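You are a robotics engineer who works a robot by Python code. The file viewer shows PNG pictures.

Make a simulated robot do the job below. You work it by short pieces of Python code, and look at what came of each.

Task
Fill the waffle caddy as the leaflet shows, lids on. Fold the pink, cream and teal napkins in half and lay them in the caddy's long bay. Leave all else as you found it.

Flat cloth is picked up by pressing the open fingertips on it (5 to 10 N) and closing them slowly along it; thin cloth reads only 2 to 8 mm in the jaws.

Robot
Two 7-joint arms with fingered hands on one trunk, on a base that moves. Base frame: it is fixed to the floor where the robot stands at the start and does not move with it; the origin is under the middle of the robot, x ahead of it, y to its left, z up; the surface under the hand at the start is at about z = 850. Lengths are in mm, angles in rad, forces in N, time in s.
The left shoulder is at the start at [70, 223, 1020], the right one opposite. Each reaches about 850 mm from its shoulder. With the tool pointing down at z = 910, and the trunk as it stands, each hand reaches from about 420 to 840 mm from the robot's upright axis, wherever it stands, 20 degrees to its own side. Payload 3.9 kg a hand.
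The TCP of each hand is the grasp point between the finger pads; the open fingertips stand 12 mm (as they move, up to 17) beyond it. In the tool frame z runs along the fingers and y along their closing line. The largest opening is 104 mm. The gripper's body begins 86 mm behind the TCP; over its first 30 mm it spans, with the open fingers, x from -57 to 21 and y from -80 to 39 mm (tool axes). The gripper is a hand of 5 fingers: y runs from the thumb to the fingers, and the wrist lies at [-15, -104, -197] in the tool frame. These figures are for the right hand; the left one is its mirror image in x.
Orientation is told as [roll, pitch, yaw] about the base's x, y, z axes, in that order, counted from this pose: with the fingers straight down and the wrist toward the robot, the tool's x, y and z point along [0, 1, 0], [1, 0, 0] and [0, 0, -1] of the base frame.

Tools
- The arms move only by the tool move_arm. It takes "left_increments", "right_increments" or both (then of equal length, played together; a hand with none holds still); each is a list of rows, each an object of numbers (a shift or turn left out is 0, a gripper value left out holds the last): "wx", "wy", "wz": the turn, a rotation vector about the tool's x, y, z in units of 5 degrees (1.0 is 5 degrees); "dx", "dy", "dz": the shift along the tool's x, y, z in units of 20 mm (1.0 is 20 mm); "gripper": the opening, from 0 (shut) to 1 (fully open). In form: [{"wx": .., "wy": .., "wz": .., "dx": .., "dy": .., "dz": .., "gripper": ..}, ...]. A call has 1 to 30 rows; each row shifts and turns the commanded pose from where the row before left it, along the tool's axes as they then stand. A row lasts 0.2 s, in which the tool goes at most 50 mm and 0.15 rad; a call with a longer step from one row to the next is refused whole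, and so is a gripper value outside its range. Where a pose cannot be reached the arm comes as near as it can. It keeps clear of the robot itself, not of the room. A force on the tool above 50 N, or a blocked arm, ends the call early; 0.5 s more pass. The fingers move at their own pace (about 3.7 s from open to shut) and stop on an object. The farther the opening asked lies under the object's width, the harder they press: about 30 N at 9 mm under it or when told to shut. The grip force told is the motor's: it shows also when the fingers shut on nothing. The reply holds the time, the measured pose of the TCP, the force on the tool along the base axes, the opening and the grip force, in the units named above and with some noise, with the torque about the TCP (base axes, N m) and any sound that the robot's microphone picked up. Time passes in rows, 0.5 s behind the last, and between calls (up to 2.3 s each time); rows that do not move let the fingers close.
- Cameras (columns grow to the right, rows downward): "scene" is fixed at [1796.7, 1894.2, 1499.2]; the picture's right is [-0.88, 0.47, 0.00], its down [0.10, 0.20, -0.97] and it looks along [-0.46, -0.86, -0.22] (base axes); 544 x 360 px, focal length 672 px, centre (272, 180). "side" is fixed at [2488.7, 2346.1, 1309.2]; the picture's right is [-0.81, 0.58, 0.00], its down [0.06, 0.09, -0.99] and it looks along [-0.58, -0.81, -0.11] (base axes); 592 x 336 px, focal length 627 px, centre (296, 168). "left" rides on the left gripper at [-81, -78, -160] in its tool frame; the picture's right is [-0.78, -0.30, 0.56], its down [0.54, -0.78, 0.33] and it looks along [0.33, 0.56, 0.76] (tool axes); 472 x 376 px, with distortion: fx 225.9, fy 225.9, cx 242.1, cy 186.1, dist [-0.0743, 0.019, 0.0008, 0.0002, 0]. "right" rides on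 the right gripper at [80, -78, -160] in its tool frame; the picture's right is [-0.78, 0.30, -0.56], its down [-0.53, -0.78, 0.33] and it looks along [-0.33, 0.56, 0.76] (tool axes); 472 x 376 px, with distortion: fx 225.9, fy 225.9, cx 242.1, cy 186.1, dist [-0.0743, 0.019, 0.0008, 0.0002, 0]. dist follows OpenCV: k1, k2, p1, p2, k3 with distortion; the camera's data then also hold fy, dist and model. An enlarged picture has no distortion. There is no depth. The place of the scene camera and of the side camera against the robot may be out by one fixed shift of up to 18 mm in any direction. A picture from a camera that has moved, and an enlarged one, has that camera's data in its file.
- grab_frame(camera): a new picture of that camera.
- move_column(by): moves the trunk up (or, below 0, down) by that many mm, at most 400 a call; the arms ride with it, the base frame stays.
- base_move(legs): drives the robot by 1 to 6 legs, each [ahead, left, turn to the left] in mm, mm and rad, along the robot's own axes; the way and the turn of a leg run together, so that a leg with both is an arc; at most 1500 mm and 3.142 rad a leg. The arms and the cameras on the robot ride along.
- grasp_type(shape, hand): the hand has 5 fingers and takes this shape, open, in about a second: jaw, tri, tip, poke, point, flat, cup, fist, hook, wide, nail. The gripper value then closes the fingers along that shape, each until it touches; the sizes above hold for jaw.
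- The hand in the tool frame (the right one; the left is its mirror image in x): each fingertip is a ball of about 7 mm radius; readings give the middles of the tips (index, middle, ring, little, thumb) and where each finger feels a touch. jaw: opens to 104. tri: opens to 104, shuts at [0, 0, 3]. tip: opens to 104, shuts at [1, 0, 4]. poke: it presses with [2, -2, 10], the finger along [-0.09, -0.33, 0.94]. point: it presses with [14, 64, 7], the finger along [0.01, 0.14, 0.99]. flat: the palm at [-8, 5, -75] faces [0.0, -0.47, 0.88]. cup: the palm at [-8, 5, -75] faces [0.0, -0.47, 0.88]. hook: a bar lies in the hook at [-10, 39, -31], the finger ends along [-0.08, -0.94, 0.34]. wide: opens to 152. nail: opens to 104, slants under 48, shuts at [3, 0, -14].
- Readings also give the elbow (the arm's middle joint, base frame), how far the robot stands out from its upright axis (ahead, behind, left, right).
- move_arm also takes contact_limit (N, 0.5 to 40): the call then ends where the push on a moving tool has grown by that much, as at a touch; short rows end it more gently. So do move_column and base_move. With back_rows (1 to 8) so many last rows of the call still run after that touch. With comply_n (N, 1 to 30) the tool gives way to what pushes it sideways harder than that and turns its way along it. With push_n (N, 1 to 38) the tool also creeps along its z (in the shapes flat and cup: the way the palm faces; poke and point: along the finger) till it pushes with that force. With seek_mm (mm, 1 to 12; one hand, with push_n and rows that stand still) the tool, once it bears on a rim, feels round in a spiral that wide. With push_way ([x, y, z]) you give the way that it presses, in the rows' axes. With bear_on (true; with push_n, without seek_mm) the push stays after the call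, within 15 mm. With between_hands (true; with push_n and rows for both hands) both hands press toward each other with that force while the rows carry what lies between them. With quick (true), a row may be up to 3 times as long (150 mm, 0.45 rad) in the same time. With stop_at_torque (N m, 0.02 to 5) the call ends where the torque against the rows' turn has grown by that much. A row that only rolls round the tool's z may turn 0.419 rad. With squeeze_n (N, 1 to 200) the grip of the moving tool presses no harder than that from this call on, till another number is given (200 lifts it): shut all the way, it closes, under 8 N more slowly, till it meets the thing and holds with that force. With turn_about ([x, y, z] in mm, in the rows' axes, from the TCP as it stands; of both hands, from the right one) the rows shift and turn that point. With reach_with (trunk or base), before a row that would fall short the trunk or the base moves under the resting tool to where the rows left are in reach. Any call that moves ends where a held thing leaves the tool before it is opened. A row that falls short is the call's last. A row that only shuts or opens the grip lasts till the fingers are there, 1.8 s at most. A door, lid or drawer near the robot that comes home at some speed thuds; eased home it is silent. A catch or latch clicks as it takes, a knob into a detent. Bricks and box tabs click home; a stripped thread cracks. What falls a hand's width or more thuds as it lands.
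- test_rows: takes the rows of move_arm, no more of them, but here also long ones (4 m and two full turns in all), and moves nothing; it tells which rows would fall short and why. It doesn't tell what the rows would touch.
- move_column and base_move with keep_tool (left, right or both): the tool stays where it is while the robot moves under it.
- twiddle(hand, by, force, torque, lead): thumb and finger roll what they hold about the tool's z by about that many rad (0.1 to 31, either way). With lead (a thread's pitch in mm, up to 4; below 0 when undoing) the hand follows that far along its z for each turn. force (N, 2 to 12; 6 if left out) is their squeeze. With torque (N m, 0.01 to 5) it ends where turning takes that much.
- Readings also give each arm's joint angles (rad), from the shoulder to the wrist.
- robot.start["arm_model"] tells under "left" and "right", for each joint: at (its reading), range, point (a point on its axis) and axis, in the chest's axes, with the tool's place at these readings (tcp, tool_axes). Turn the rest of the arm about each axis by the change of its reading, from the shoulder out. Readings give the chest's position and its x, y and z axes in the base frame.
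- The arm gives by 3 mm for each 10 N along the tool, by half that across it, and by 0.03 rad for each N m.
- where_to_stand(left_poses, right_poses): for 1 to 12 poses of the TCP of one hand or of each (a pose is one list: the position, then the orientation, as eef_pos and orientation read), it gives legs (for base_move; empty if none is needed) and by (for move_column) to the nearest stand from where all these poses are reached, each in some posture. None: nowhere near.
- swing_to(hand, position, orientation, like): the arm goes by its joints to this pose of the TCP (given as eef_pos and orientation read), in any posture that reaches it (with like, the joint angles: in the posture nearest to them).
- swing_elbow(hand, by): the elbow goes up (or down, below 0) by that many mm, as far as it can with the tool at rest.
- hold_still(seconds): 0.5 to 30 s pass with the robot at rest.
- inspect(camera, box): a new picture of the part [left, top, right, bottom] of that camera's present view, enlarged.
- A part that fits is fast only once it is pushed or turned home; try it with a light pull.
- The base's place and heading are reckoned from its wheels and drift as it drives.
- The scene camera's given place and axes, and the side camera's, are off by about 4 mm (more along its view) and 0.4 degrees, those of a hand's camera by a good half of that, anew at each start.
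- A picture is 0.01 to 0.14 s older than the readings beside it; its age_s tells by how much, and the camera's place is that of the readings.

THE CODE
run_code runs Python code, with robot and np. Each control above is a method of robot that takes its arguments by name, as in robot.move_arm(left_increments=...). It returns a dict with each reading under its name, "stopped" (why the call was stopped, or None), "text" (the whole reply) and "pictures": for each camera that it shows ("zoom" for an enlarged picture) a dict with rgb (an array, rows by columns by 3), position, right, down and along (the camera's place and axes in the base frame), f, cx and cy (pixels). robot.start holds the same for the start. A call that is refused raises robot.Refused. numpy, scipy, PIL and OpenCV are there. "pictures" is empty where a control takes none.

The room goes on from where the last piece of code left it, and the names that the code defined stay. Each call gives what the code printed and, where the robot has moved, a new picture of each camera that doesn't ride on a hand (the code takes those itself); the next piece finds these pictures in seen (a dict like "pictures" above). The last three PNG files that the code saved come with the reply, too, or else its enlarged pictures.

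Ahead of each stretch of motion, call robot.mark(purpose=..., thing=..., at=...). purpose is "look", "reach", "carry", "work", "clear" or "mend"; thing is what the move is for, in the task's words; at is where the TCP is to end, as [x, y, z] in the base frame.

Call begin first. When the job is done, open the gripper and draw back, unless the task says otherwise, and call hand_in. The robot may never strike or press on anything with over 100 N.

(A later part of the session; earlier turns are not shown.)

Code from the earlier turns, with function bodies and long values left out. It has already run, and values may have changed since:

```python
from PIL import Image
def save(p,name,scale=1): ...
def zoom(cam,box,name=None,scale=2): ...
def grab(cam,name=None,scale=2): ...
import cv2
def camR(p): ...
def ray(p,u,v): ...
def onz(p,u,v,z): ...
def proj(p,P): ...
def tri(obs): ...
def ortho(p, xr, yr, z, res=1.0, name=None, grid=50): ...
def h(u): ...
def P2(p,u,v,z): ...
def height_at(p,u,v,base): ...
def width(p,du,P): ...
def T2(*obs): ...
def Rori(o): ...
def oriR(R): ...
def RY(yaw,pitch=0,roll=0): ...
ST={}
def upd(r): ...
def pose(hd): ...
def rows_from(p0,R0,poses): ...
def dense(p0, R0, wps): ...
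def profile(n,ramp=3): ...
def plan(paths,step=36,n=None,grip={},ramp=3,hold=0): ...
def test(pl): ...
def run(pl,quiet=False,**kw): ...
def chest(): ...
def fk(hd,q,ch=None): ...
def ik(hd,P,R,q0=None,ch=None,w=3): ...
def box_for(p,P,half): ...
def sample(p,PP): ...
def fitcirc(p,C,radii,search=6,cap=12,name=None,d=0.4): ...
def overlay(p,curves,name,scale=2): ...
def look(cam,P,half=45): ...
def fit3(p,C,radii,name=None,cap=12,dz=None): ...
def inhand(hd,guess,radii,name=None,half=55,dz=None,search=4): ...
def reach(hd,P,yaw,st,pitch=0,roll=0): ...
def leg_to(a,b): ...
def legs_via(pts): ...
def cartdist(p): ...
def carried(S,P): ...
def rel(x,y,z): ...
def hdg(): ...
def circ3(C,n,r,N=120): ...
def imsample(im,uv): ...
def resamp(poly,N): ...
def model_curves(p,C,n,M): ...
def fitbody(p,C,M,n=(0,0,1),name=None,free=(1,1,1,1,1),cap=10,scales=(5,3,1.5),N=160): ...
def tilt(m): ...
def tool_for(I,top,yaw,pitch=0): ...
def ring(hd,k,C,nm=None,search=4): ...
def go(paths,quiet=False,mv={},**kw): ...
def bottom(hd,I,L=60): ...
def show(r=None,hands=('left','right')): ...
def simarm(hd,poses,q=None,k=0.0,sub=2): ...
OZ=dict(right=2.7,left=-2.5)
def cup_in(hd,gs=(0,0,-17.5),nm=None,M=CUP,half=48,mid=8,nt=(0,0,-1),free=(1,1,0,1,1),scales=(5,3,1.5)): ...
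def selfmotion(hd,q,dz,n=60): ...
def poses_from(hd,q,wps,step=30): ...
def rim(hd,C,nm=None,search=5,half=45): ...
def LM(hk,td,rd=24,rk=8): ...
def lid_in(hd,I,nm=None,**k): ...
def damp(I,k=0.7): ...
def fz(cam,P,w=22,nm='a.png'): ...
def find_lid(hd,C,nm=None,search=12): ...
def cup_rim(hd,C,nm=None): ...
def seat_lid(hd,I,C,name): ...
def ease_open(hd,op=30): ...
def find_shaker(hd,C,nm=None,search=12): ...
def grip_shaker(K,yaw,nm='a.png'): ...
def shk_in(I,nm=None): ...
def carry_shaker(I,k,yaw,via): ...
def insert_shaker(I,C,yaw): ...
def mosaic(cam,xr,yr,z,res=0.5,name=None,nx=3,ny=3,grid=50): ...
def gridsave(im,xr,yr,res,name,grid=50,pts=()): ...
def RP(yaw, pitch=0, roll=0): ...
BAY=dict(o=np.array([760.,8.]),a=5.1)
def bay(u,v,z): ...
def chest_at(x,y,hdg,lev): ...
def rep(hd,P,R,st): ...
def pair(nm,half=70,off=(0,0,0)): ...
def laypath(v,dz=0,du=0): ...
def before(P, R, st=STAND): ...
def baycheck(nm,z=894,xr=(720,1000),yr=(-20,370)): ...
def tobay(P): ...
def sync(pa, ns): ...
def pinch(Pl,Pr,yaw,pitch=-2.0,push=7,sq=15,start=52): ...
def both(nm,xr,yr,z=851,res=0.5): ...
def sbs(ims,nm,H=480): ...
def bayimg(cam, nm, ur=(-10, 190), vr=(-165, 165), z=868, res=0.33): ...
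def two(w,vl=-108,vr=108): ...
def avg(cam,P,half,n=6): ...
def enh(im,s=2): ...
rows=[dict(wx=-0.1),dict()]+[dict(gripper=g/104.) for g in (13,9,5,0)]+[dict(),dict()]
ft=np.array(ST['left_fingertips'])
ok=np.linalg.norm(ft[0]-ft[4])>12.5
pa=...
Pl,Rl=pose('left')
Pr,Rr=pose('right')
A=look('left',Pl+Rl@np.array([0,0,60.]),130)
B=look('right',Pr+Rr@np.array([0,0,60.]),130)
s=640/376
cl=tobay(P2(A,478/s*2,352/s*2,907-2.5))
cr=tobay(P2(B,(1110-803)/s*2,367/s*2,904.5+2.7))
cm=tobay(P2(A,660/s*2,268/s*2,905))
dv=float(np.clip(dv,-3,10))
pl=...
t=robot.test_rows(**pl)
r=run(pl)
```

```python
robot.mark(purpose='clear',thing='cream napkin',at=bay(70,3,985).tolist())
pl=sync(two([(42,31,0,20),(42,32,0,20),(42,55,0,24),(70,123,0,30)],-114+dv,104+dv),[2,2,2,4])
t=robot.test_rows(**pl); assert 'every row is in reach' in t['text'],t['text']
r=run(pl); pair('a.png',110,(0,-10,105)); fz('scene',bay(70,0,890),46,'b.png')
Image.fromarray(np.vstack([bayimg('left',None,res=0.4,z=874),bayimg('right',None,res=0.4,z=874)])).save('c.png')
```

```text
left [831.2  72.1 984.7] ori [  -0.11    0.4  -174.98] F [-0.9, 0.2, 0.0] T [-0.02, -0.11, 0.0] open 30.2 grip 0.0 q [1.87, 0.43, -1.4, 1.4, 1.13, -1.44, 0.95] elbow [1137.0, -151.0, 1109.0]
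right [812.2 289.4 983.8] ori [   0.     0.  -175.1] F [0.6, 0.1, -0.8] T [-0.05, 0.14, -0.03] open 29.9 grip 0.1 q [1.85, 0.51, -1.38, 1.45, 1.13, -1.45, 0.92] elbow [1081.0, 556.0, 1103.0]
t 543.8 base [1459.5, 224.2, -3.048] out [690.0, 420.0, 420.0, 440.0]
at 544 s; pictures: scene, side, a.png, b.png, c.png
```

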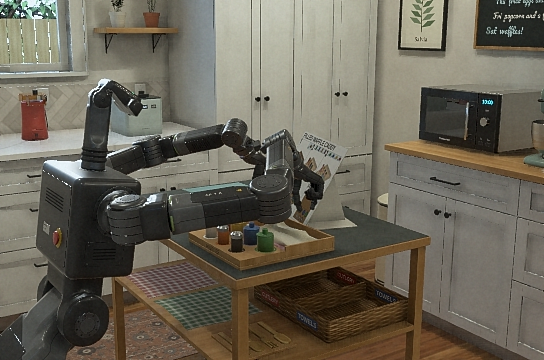

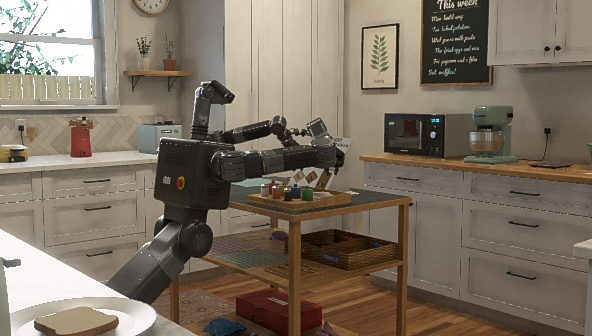

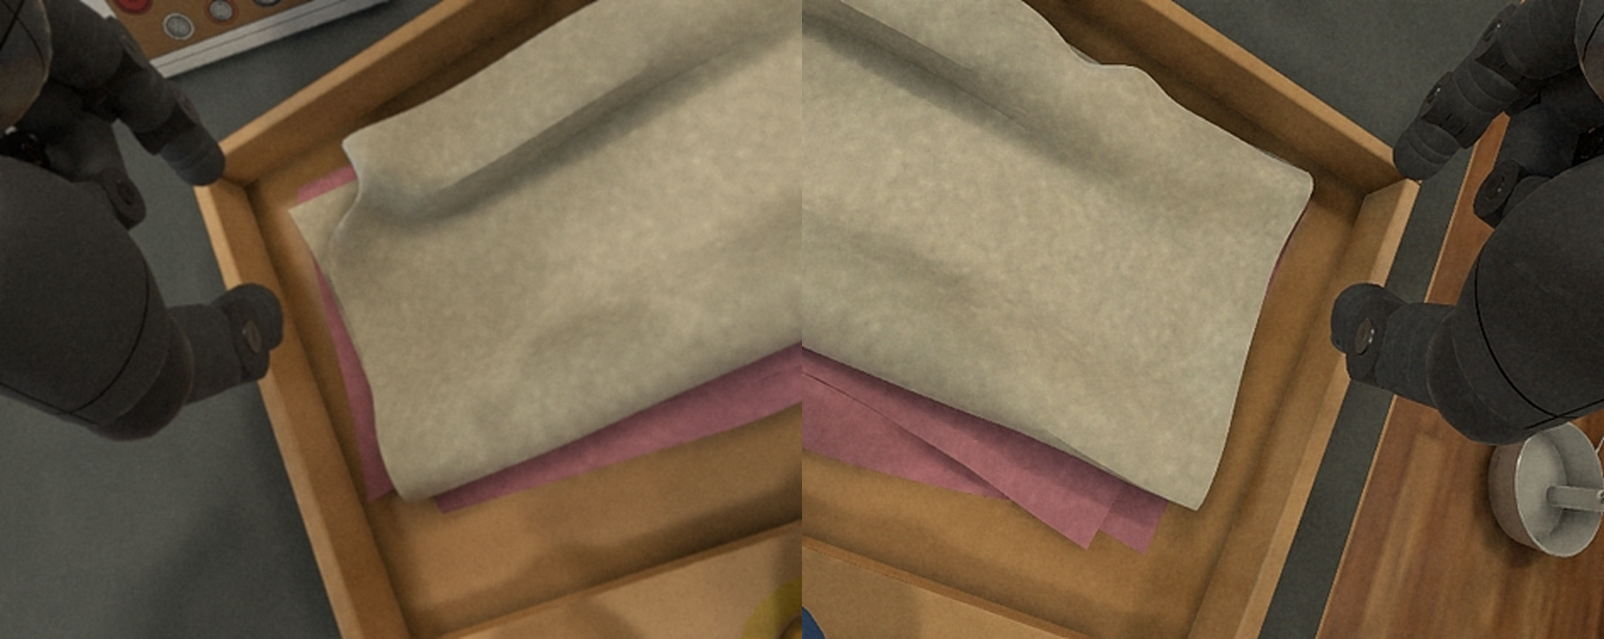

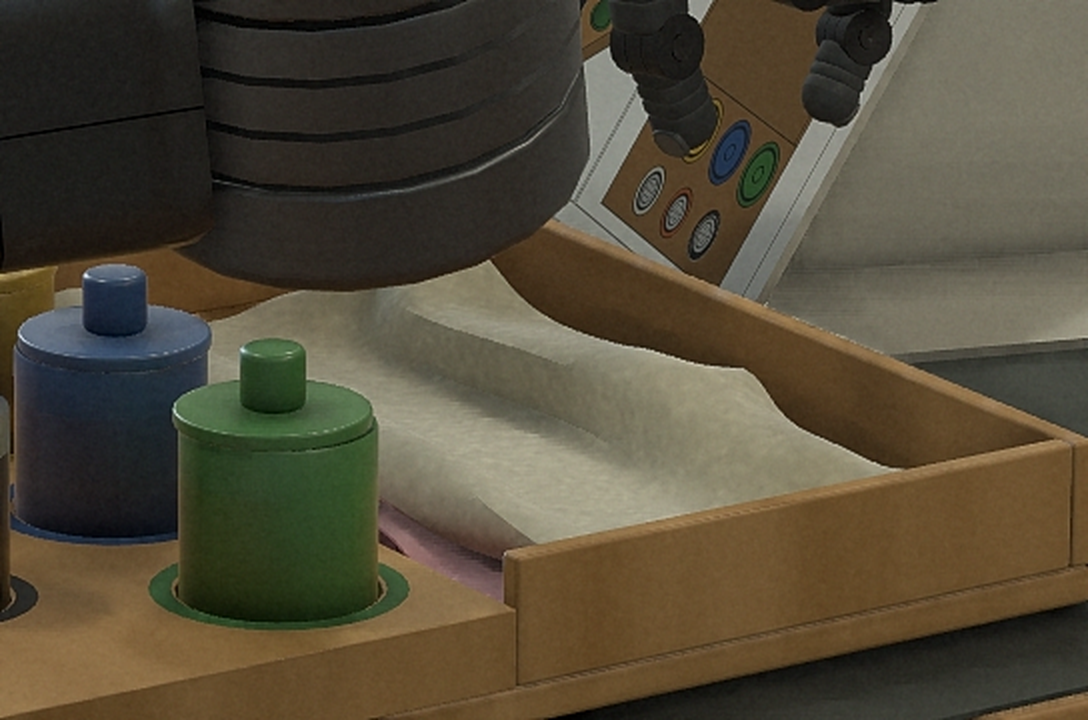

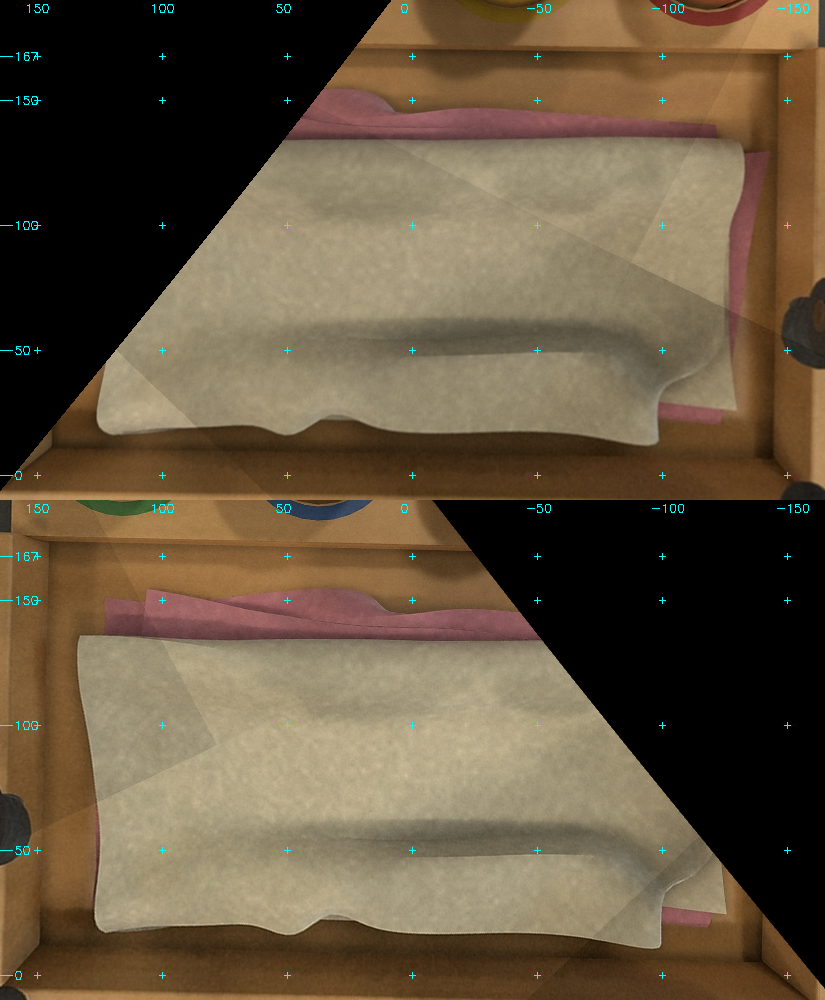

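```python
A=look('left',bay(32,-105,884),36); B=look('right',bay(32,-105,884),40); sbs([A,B],'a.png',640)
ZD=fz('side',bay(30,-100,912),14,'b.png'); ZS=fz('scene',bay(30,-100,900),18,'c.png')
print(tobay(A['position']),tobay(B['position']))
```

```text
[147.1 -25.2 282.5] [146.9  31.5 280.8]
at 544 s; pictures: a.png, b.png, c.png
```

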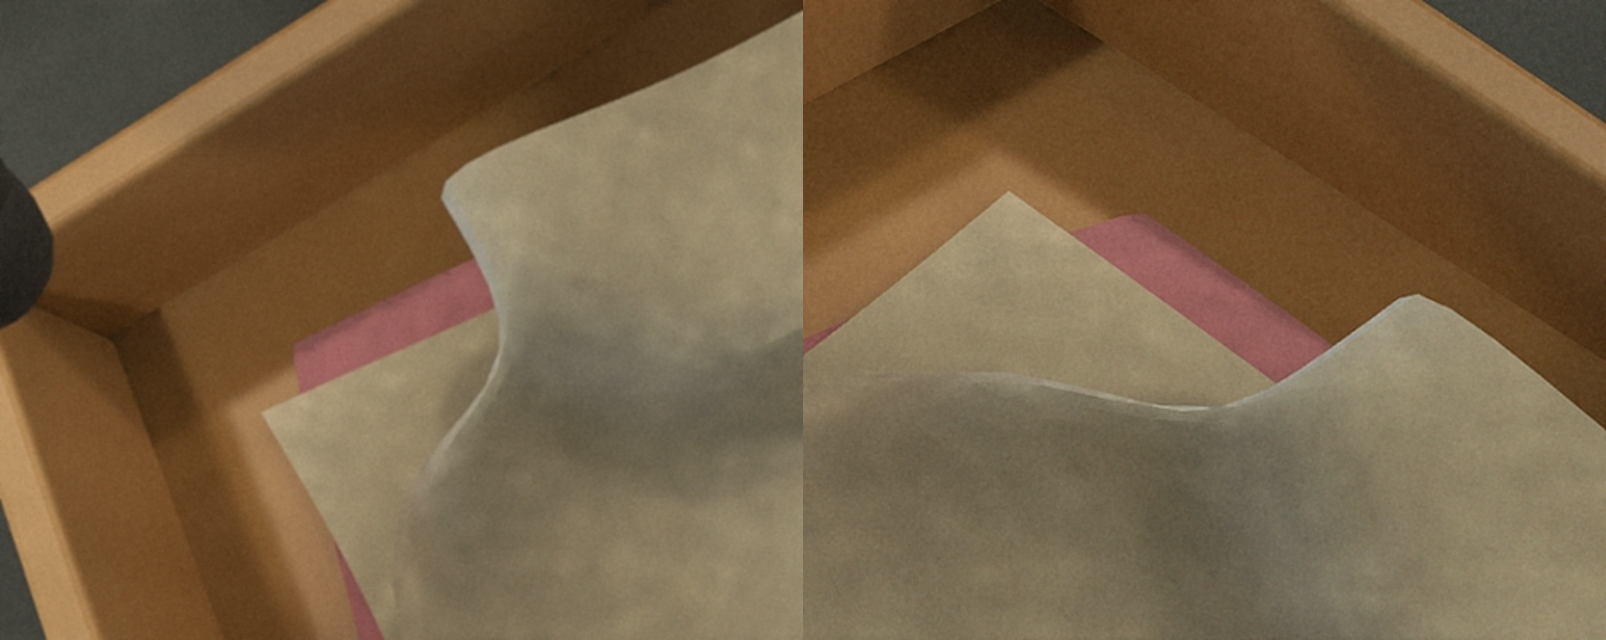

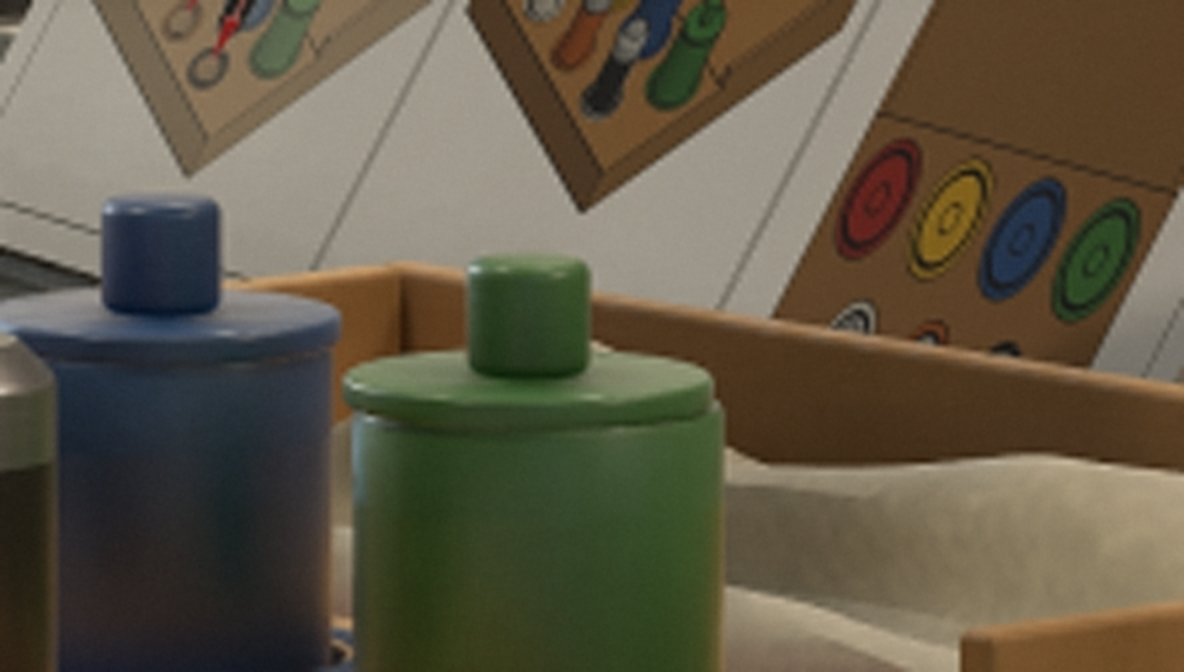

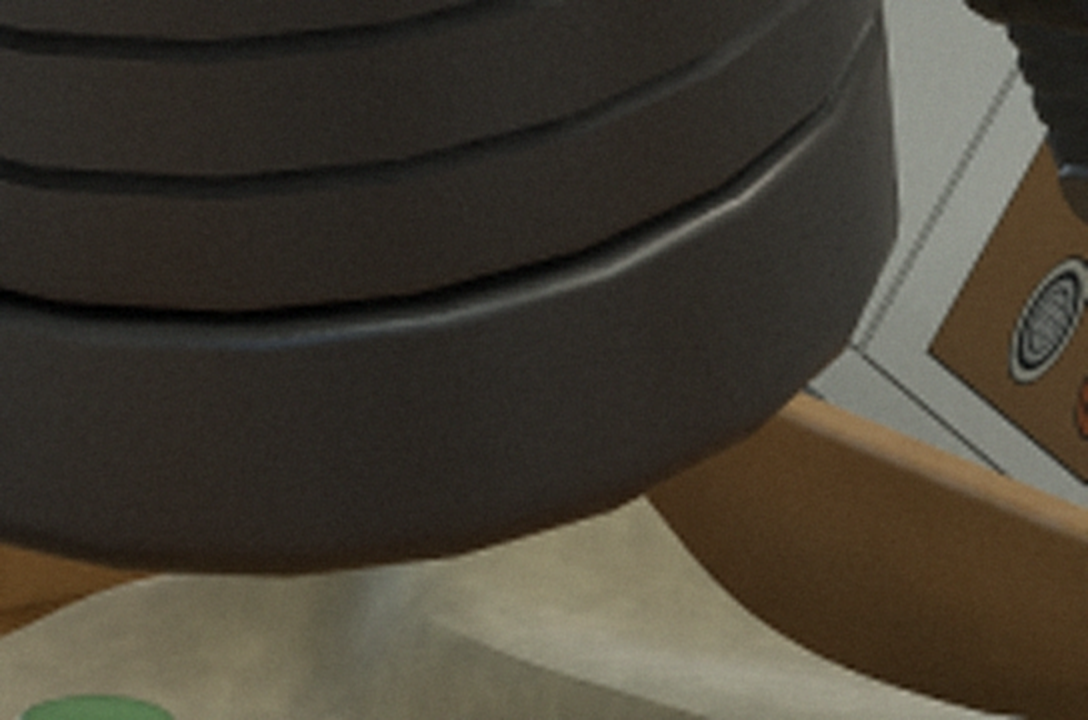

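```python
s=640/376
def triz(obs):
    # stereo from the two hand cameras, with their known height offsets taken out
    o2=[]
    for p,u,v,hd in obs:
        q=dict(p); q['position']=np.array(p['position'])-[0,0,OZ[hd]]; o2.append((q,u,v))
    X,e=tri(o2); return tobay(X),np.round(e,1)
print('peak',triz([(A,447/s,187/s,'left'),(B,612/s,296/s,'right')]))
print('bottom corner',triz([(A,262/s,412/s,'left'),(B,206/s,191/s,'right')]))
print('pink corner',triz([(A,295/s,343/s,'left'),(B,337/s,214/s,'right')]))
for z in (880,886,892): print(z,tobay(P2(A,447/s*2,187/s*2,z-2.5)),tobay(P2(A,497/s*2,340/s*2,z-2.5)),tobay(P2(A,430/s*2,470/s*2,z-2.5)),tobay(P2(B,427/s*2,407/s*2,z+2.7)))
for yw in (95,115,130):
    pl=sync({'left':[(bay(40,-100,950),RP(yw,0)),(bay(28,-94,886),RP(yw,0)),(bay(28,-94,906),RP(yw,35))]},[14,4,6]); print(yw,robot.test_rows(**pl)['text'][:260])
    o=simarm('left',plan.last['left']); print(o[-1][0].round(2),o[-1][1][3].round(),o[17][0].round(2))
```

```text
peak (array([ 15.6, -95.5,  17.8]), array([0.9, 0.9]))
bottom corner (array([  16. , -137.5,   -9. ]), array([1., 1.]))
pink corner (array([  10. , -129.9,   -9.9]), array([0.7, 0.7]))
880 [ 16.6 -95.4  15.5] [ 35.8 -98.   15.5] [  45.1 -111.3   15.5] [ 35.  -97.1  20.7]
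886 [ 19.5 -93.8  21.5] [ 38.3 -96.3  21.5] [  47.4 -109.4   21.5] [ 37.6 -94.2  26.7]
892 [ 22.5 -92.3  27.5] [ 40.8 -94.7  27.5] [  49.7 -107.5   27.5] [ 40.2 -91.2  32.7]
95 left hand would fall short: row 16, 19, 21, 22, 23, 24 (row 16: the arm is stretched; short by 22.0 mm and 0.0 rad; no clear posture reaches the last pose from here; it does with the base 100.0 mm ahead and 0.0 to the left; it does with the tool turned by [-0.
[ 1.73  0.59 -1.46  1.82  1.51 -1.74 -0.36] [1158. -197. 1066.] [ 1.71  0.05 -1.15  0.24  1.79 -1.54 -1.39]
115 left hand would fall short: row 22, 23, 24 (row 22: joint 4 at its end (1 is at the shoulder); short by 4.0 mm and 0.087 rad; no clear posture reaches the last pose from here; it does with the base 100.0 mm ahead and 0.0 to the left; it does with the tool turn
[ 1.78  0.17 -1.42  0.83  1.54 -1.65 -0.57] [1103.  -70. 1081.] [ 1.64  0.25 -1.18  0.7   1.71 -1.29 -0.85]
130 left hand would fall short: row 22, 23, 24 (row 22: joint 4 at its end (1 is at the shoulder); short by 3.0 mm and 0.052 rad; no clear posture reaches the last pose from here; it does with the base 100.0 mm ahead and 0.0 to the left; it does with the tool turn
[ 1.71  0.82 -1.46  2.22  1.5  -1.73  0.42] [1209. -253. 1059.] [ 1.62  0.34 -1.24  0.94  1.58 -1.16 -0.44]
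at 544 s; pictures: scene, side
```

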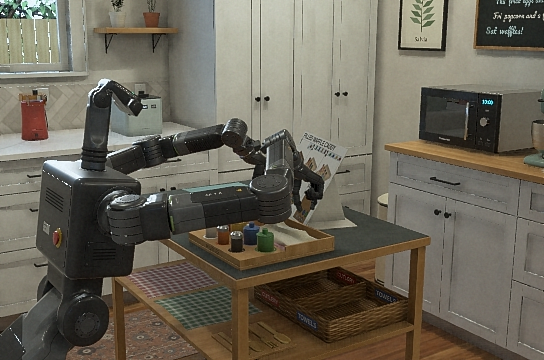

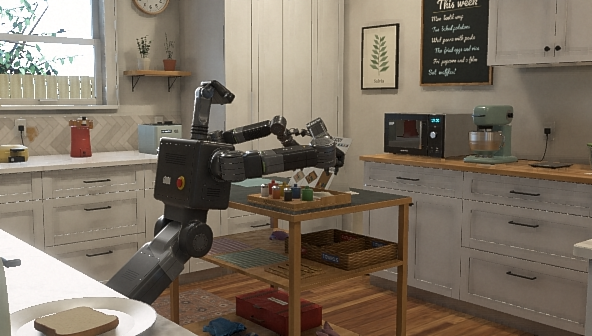

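```python
for yw,p0,p1,rl in ((100,0,15,15),(100,0,15,-15),(105,0,20,20),(105,0,20,-20),(112,0,12,0)):
    pl=sync({'left':[(bay(45,-100,950),RP(yw,p0,rl)),(bay(30,-93,890),RP(yw,p0,rl)),(bay(30,-93,908),RP(yw,p1,rl))]},[13,4,4]); R_=RP(yw,p1,rl)
    print(yw,p1,rl,'fingers',R_[:,2].round(2),'y',R_[:,1].round(2),robot.test_rows(**pl)['text'][:110].replace('\n',' '))
    o=simarm('left',plan.last['left']); print('   ',o[-1][0].round(2),o[-1][1][3].round(),o[16][0].round(2),o[16][1][3].round())
```

```text
100 15 15 fingers [-0.21 -0.29 -0.93] y [-0.17  0.95 -0.26] every row is in reach left fingertips at the last pose, as now bent (base frame): [[786.0, 100.0, 900.0], [793
    [ 1.74  0.22 -1.34  0.82  1.6  -1.34 -1.02] [1107.  -87. 1071.] [ 1.62  0.35 -1.22  0.94  1.7  -1.19 -1.07] [1122. -128. 1034.]
100 15 -15 fingers [ 0.3  -0.2  -0.93] y [-0.17  0.95 -0.26] left hand would fall short: row 12, 13, 14, 15, 16, 18, 20, 21 (row 12: the arm is stretched; short by 6.0 mm 
    [ 1.23  0.63 -1.07  2.03  1.22 -2.01 -0.13] [1195. -205.  938.] [ 1.49  0.28 -0.9   1.    1.88 -1.86 -0.72] [1120. -110.  999.]
105 20 20 fingers [-0.25 -0.4  -0.88] y [-0.24  0.91 -0.34] every row is in reach left fingertips at the last pose, as now bent (base frame): [[784.0, 99.0, 898.0], [795.
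    [ 1.77  0.23 -1.43  0.93  1.5  -1.3  -0.87] [1108.  -91. 1079.] [ 1.61  0.42 -1.28  1.12  1.61 -1.06 -0.9 ] [1131. -150. 1033.]
105 20 -20 fingers [ 0.41 -0.22 -0.88] y [-0.24  0.91 -0.34] left hand would fall short: row 12, 13, 14, 15, 16, 18, 19, 20, 21 (row 12: the arm is stretched; short by 5.0
    [ 1.72  0.01  2.57  0.03  2.86 -2.01 -0.85] [1100.  -49. 1041.] [ 2.87 -0.4  -0.89  0.03  1.33 -1.4  -2.93] [1300.  126. 1335.]
112 12 0 fingers [ 0.08 -0.19 -0.98] y [-0.37  0.91 -0.21] every row is in reach left fingertips at the last pose, as now bent (base frame): [[783.0, 100.0, 901.0], [780
    [ 1.78  0.02 -1.27  0.33  1.66 -1.47 -0.98] [1098.  -23. 1084.] [ 1.65  0.23 -1.18  0.66  1.73 -1.33 -0.91] [1108.  -90. 1044.]
at 544 s; pictures: scene, side
```

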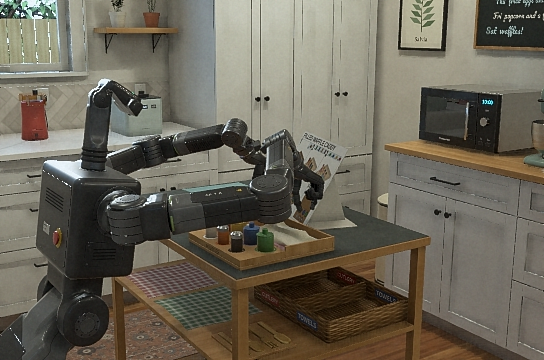

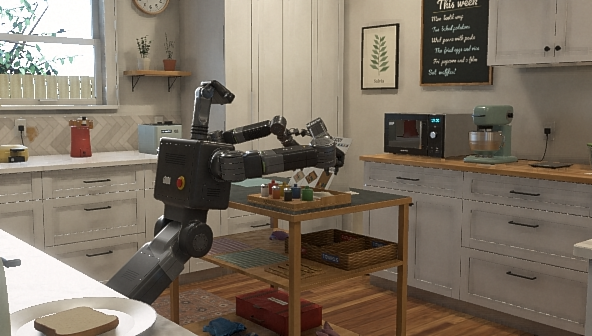

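```python
robot.mark(purpose='mend',thing='cream napkin',at=bay(30,-93,890).tolist())
pl=sync({'left':[(bay(38,-95,940),RP(105,0,20),26)]},[12]); t=robot.test_rows(**pl); assert 'every row is in reach' in t['text'],t['text']
r=run(pl); Z=look('left',bay(30,-100,882),45); save(Z,'a.png',2); print(tobay(Z['position']),ST['left_fingertips']); bayimg('right','b.png',z=874);
```

```text
left [798.5  79.9 940.7] ori [ 20.     0.   105.08] F [-0.2, 0.1, -0.2] T [0.01, -0.02, -0.01] open 26.0 grip 0.0 q [1.69, 0.44, -1.26, 1.15, 1.63, -1.13, -0.85] elbow [1136.0, -154.0, 1060.0]
t 546.5 base [1459.5, 224.2, -3.048] out [710.0, 420.0, 420.0, 440.0]
[ 179.8 -148.6  200.7] [[-0.4, 19.2, 4.0], [8.6, -3.2, -47.4], [25.9, -6.6, -55.0], [35.8, -7.9, -62.5], [-0.1, -20.9, 3.8]]
at 547 s; pictures: scene, side, a.png, b.png
```

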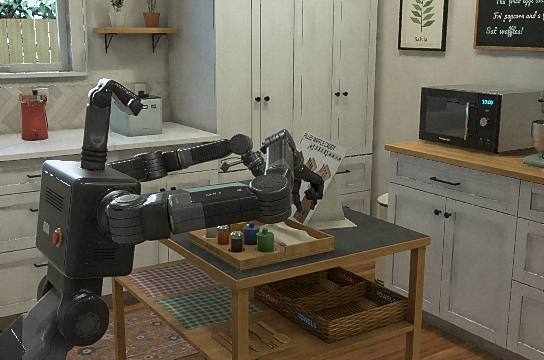

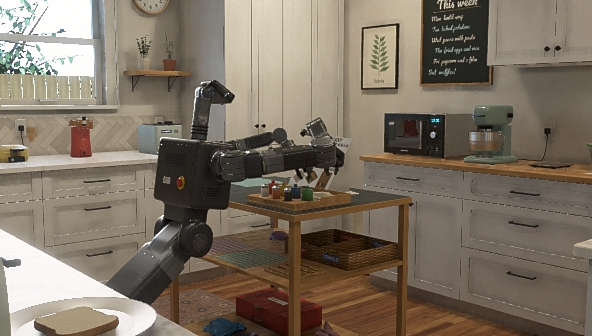

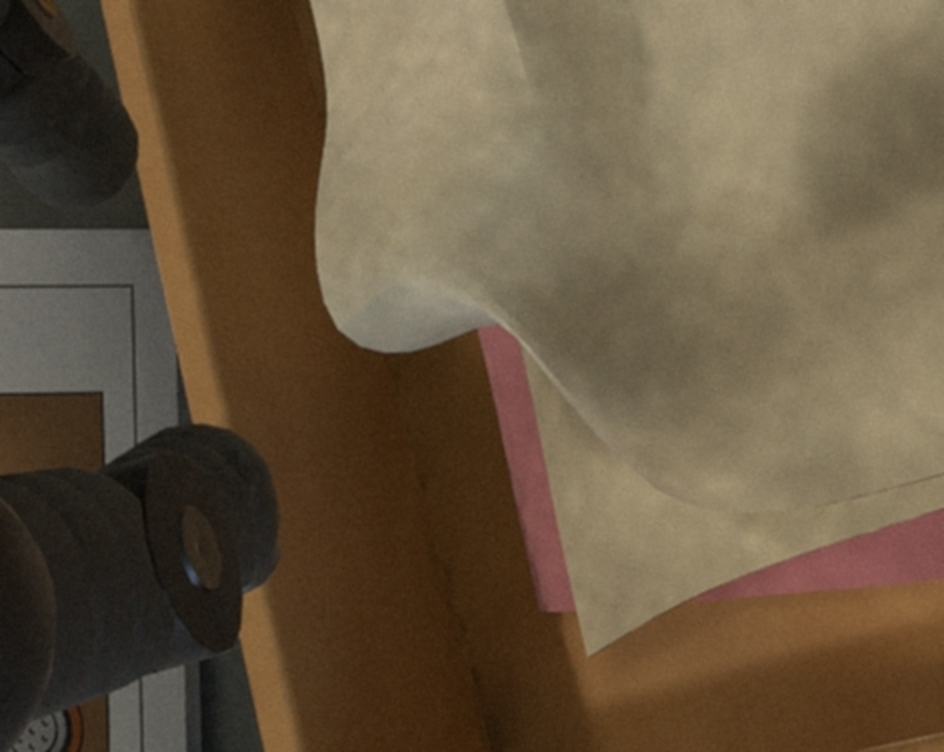

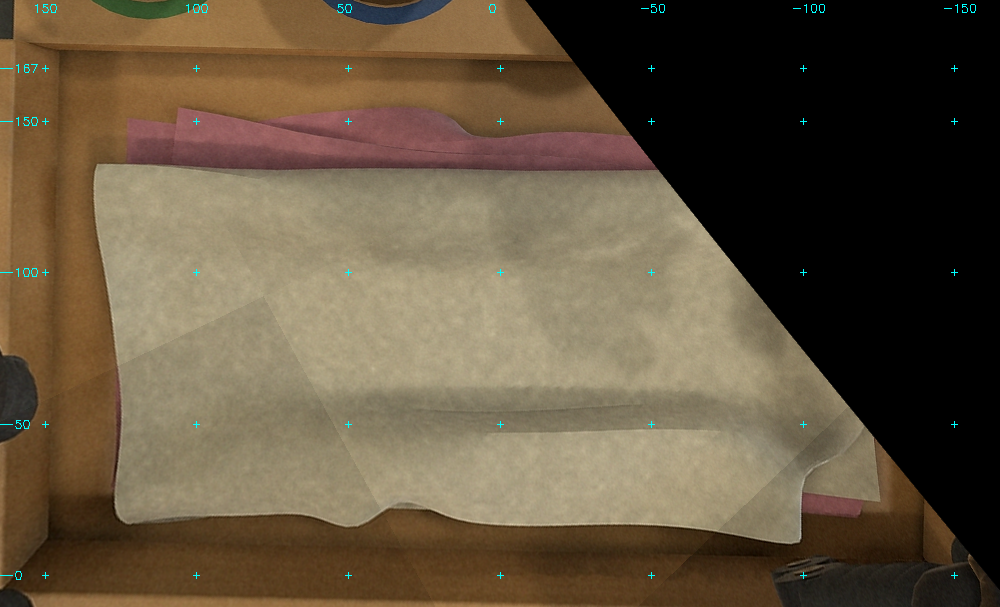

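```python
for z in (880,886,892): print(z,[tobay(P2(Z,u,v,z-2.5)) for u,v in ((335,320),(400,285),(490,310),(400,350))])
print(tobay(P2(Z,590,655,868)))
pl=sync({'left':[(bay(30,-92,905),RP(105,0,20),24),(bay(29,-92,886),RP(105,0,20),24)]},[3,3]); t=robot.test_rows(**pl); assert 'every row is in reach' in t['text'],t['text']
r=run(pl,contact_limit=3); P,R=pose('left'); print([tobay(P+R@np.array(f)) for f in np.array(ST['left_fingertips'])[[0,4]]])
save(look('left',P,40),'a.png',2); save(look('right',P,45),'b.png',2)
```

```text
880 [array([  7.4, -85.6,  15.5]), array([ 19.8, -85.4,  15.5]), array([ 32.4, -93.2,  15.5]), array([ 16.9, -92.9,  15.5])]
886 [array([ 13. , -87.7,  21.5]), array([ 25. , -87.5,  21.5]), array([ 37.1, -95. ,  21.5]), array([ 22.1, -94.7,  21.5])]
892 [array([ 18.6, -89.7,  27.5]), array([ 30.2, -89.5,  27.5]), array([ 41.9, -96.8,  27.5]), array([ 27.4, -96.5,  27.5])]
[  24.1 -132.1    6. ]
left [789.7  82.2 885.7] ori [ 19.88   0.   105.31] F [-0.3, -0.1, -0.2] T [0.02, -0.03, -0.03] open 25.0 grip 0.0 q [1.6, 0.42, -1.27, 1.12, 1.59, -1.06, -0.9] elbow [1134.0, -149.0, 1031.0]
t 549.2 base [1459.5, 224.2, -3.048] out [720.0, 420.0, 420.0, 440.0]
[array([ 25.8, -73.3,  19.9]), array([  31.3, -111.9,   20.7])]
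at 549 s; pictures: scene, side, a.png, b.png
```

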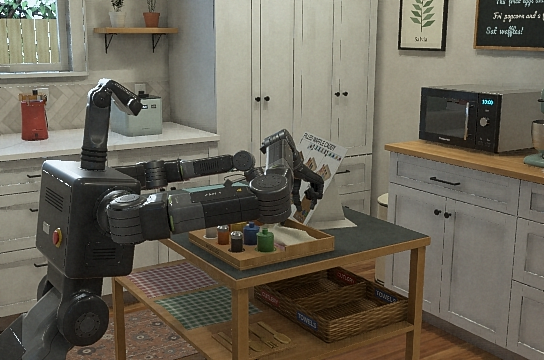

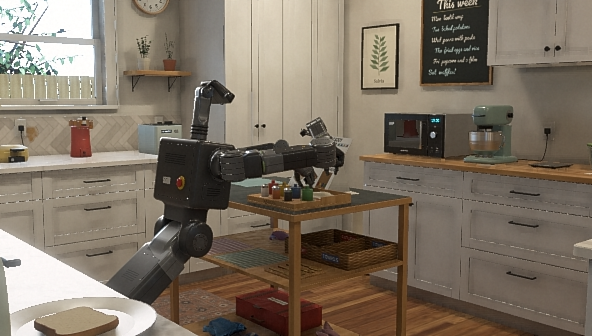

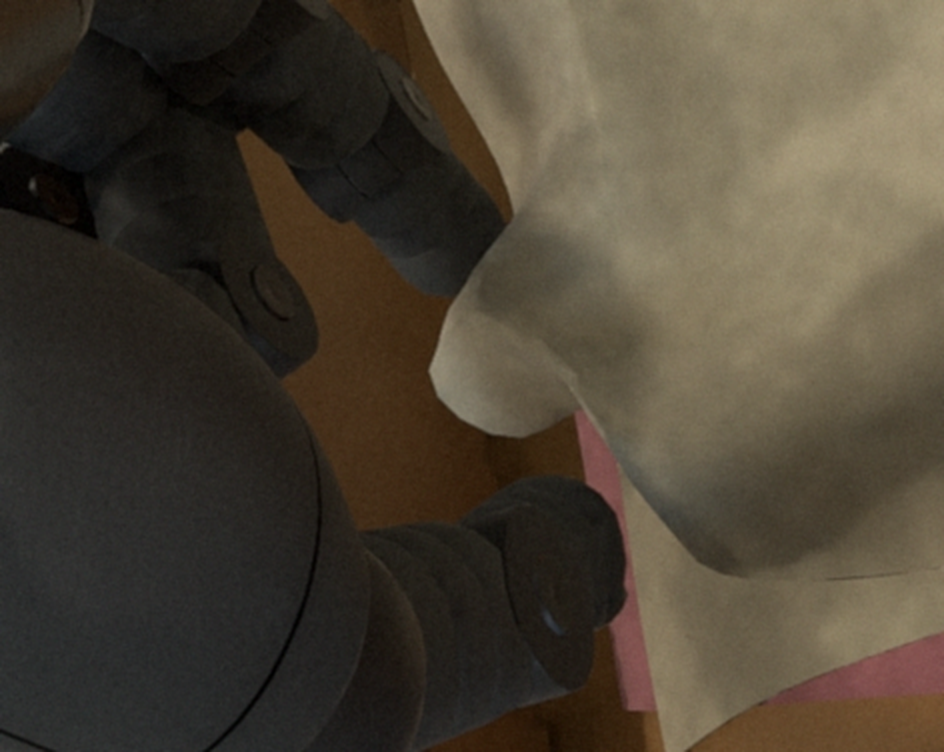

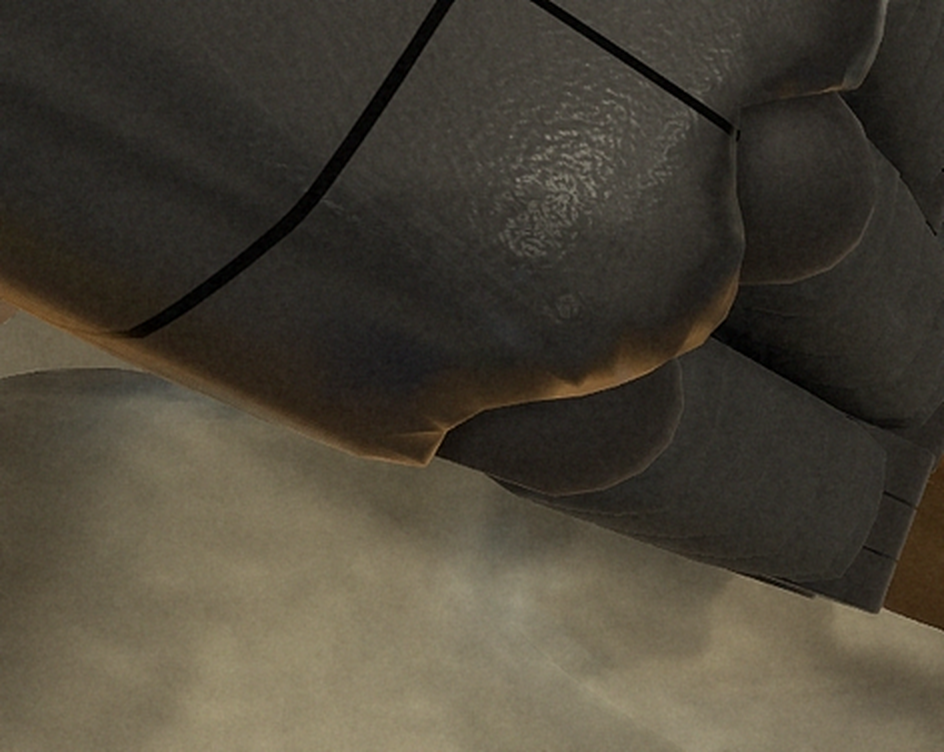

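```python
import inspect as _i
print(BAY)
show()
```

```text
{'o': array([760. ,  14.8]), 'a': 5.1}
left [789.7  82.2 885.7] ori [ 19.88   0.   105.31] F [-0.3, -0.1, -0.2] T [0.02, -0.03, -0.03] open 25.0 grip 0.0 q [1.6, 0.42, -1.27, 1.12, 1.59, -1.06, -0.9] elbow [1134.0, -149.0, 1031.0]
right [812.7 289.1 984.4] ori [   0.     -0.11 -175.1 ] F [0.7, 0.4, -0.6] T [-0.07, 0.12, 0.0] open 29.9 grip 0.1 q [1.85, 0.51, -1.38, 1.45, 1.13, -1.44, 0.93] elbow [1082.0, 556.0, 1103.0]
t 549.2 base [1459.5, 224.2, -3.048] out [720.0, 420.0, 420.0, 440.0]
at 549 s; pictures: none, as the robot has not moved
```

```python
P,R=pose('left')
a=look('left',P,70); b=look('right',bay(29,-92,886),70)
Image.fromarray(np.hstack([cv2.resize(np.asarray(x['rgb']).astype(np.uint8),None,fx=1.7,fy=1.7,interpolation=cv2.INTER_CUBIC) for x in (a,b)])).save('a.png')
bayimg('right','b.png',z=875)
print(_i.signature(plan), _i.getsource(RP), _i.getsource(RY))
print(ST.keys())
```

```text
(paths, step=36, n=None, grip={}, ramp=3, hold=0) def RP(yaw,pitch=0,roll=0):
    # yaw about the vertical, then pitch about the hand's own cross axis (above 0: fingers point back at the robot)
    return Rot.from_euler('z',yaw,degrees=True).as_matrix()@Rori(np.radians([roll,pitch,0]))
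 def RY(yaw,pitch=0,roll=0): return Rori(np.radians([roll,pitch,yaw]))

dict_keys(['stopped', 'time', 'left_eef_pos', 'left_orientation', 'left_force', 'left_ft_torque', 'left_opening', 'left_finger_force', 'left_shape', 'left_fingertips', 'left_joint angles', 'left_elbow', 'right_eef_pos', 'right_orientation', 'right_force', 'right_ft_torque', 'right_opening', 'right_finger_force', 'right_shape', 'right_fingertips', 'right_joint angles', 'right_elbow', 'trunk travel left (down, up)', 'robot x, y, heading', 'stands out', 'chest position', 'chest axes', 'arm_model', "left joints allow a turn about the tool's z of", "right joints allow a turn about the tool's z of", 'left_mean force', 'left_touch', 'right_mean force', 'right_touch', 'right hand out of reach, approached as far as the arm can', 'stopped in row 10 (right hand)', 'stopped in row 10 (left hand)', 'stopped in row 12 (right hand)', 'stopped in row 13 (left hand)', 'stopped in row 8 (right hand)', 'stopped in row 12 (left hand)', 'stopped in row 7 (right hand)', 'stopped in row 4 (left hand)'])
at 549 s; pictures: a.png, b.png
```

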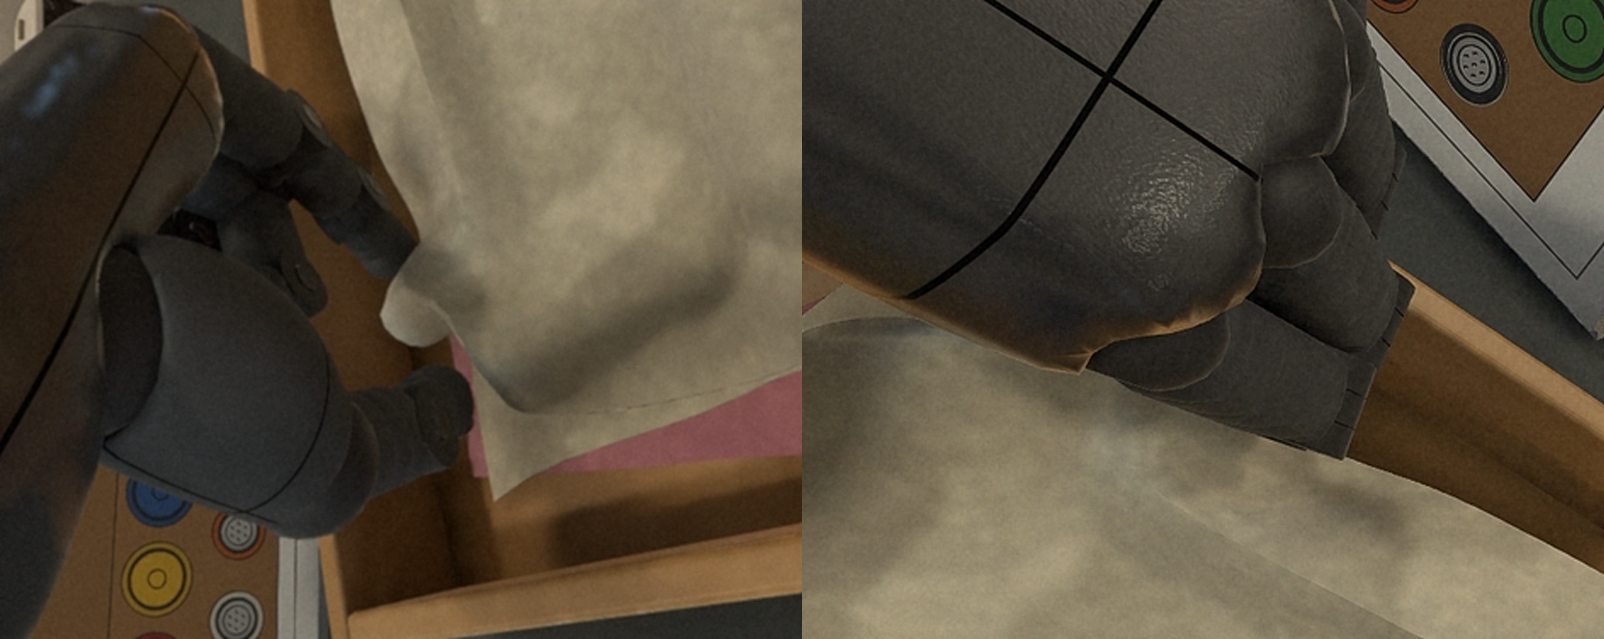

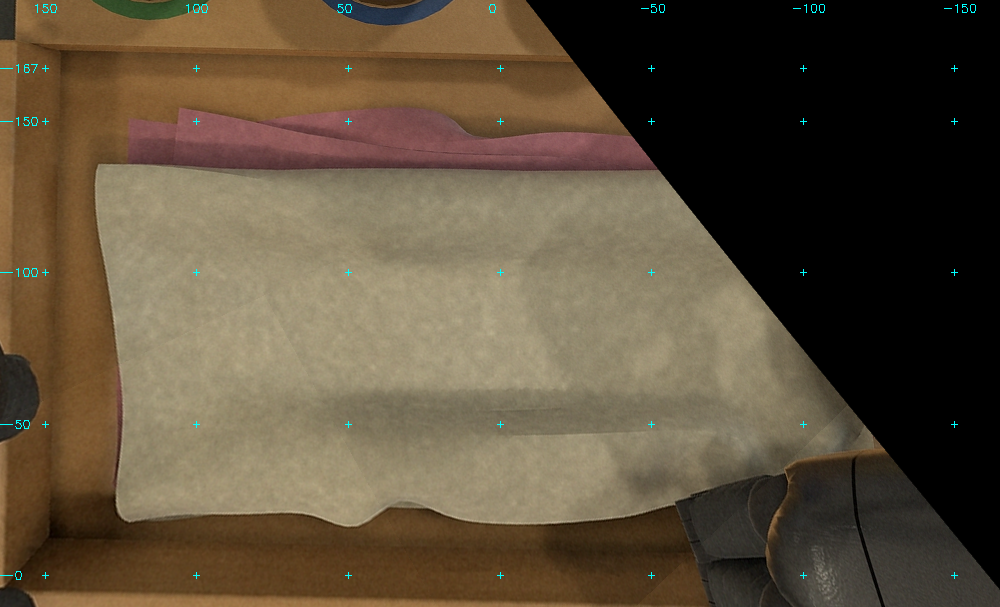

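```python
robot.mark(purpose='mend',thing='cream napkin',at=[float(x) for x in bay(30,-93,908)])
rows=[{'gripper':g/104.} for g in (20,15,10,5,0,0,0)]
r=upd(robot.move_arm(left_increments=rows,squeeze_n=9)); show(r,['left'])
print(r['left_fingertips'], r.get('left_touch'))
P,R=pose('left'); save(look('left',P,70),'a.png',1.7)
```

```text
left_mean force : [-0.24, -0.01, -0.13]
left [789.7  82.1 886. ] ori [ 20.     0.   105.31] F [-0.2, 0.0, -0.2] T [0.02, -0.02, -0.01] open 13.5 grip 9.2 q [1.6, 0.42, -1.27, 1.12, 1.59, -1.06, -0.9] elbow [1134.0, -149.0, 1031.0]
t 552.1 base [1459.5, 224.2, -3.048] out [720.0, 420.0, 420.0, 440.0]
[[-2.6, 7.2, 1.6], [7.7, -1.8, -58.5], [24.2, -4.2, -66.1], [37.2, -5.8, -69.6], [-0.3, -6.9, 0.4]] None
at 552 s; pictures: scene, side, a.png
```

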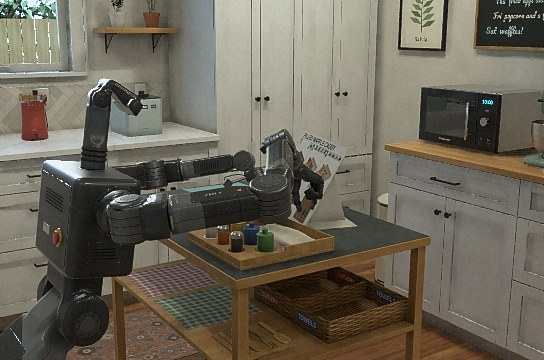

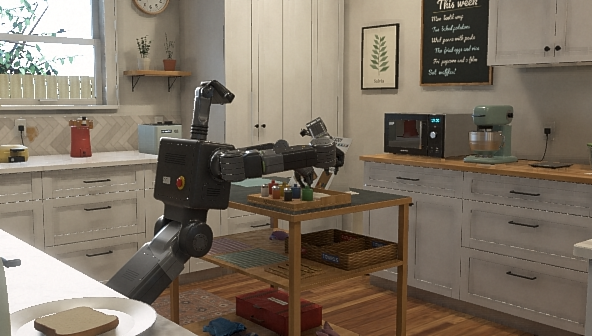

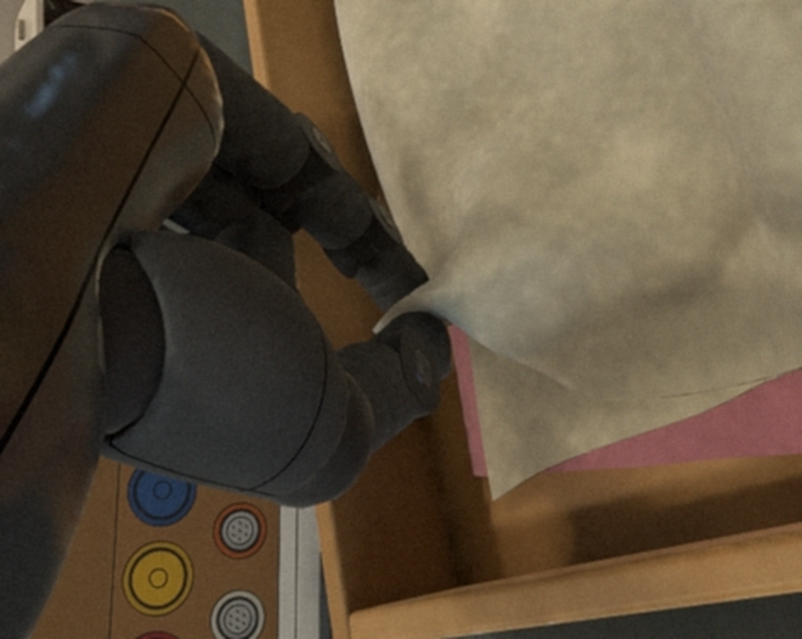

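```python
pl=sync({'left':[(bay(30,-93,896),RP(105,8,20)),(bay(30,-94,908),RP(105,20,20))]},[3,4])
print(robot.test_rows(**pl)['text'][:200])
run(pl)
P,R=pose('left'); print(tobay(P)); save(look('left',P+[0,0,-10],80),'a.png',1.7)
fz('scene',bay(30,-100,890),22,'b.png'); fz('side',bay(30,-100,890),22,'c.png')
```

```text
every row is in reach
left fingertips at the last pose, as now bent (base frame): [[791.0, 86.0, 904.0], [799.0, 101.0, 964.0], [785.0, 100.0, 976.0], [776.0, 98.0, 984.0], [793.0, 74.0, 910.0]]
left [791.   81.3 908.5] ori [ 20.17  20.17 104.79] F [-0.3, -0.2, -0.1] T [0.04, -0.03, -0.03] open 13.5 grip 9.0 q [1.77, 0.24, -1.43, 0.94, 1.51, -1.3, -0.87] elbow [1112.0, -92.0, 1081.0]
t 554.0 base [1459.5, 224.2, -3.048] out [720.0, 420.0, 350.0, 440.0]
[ 30.3 -93.   46.5]
at 556 s; pictures: scene, side, a.png, b.png, c.png
```

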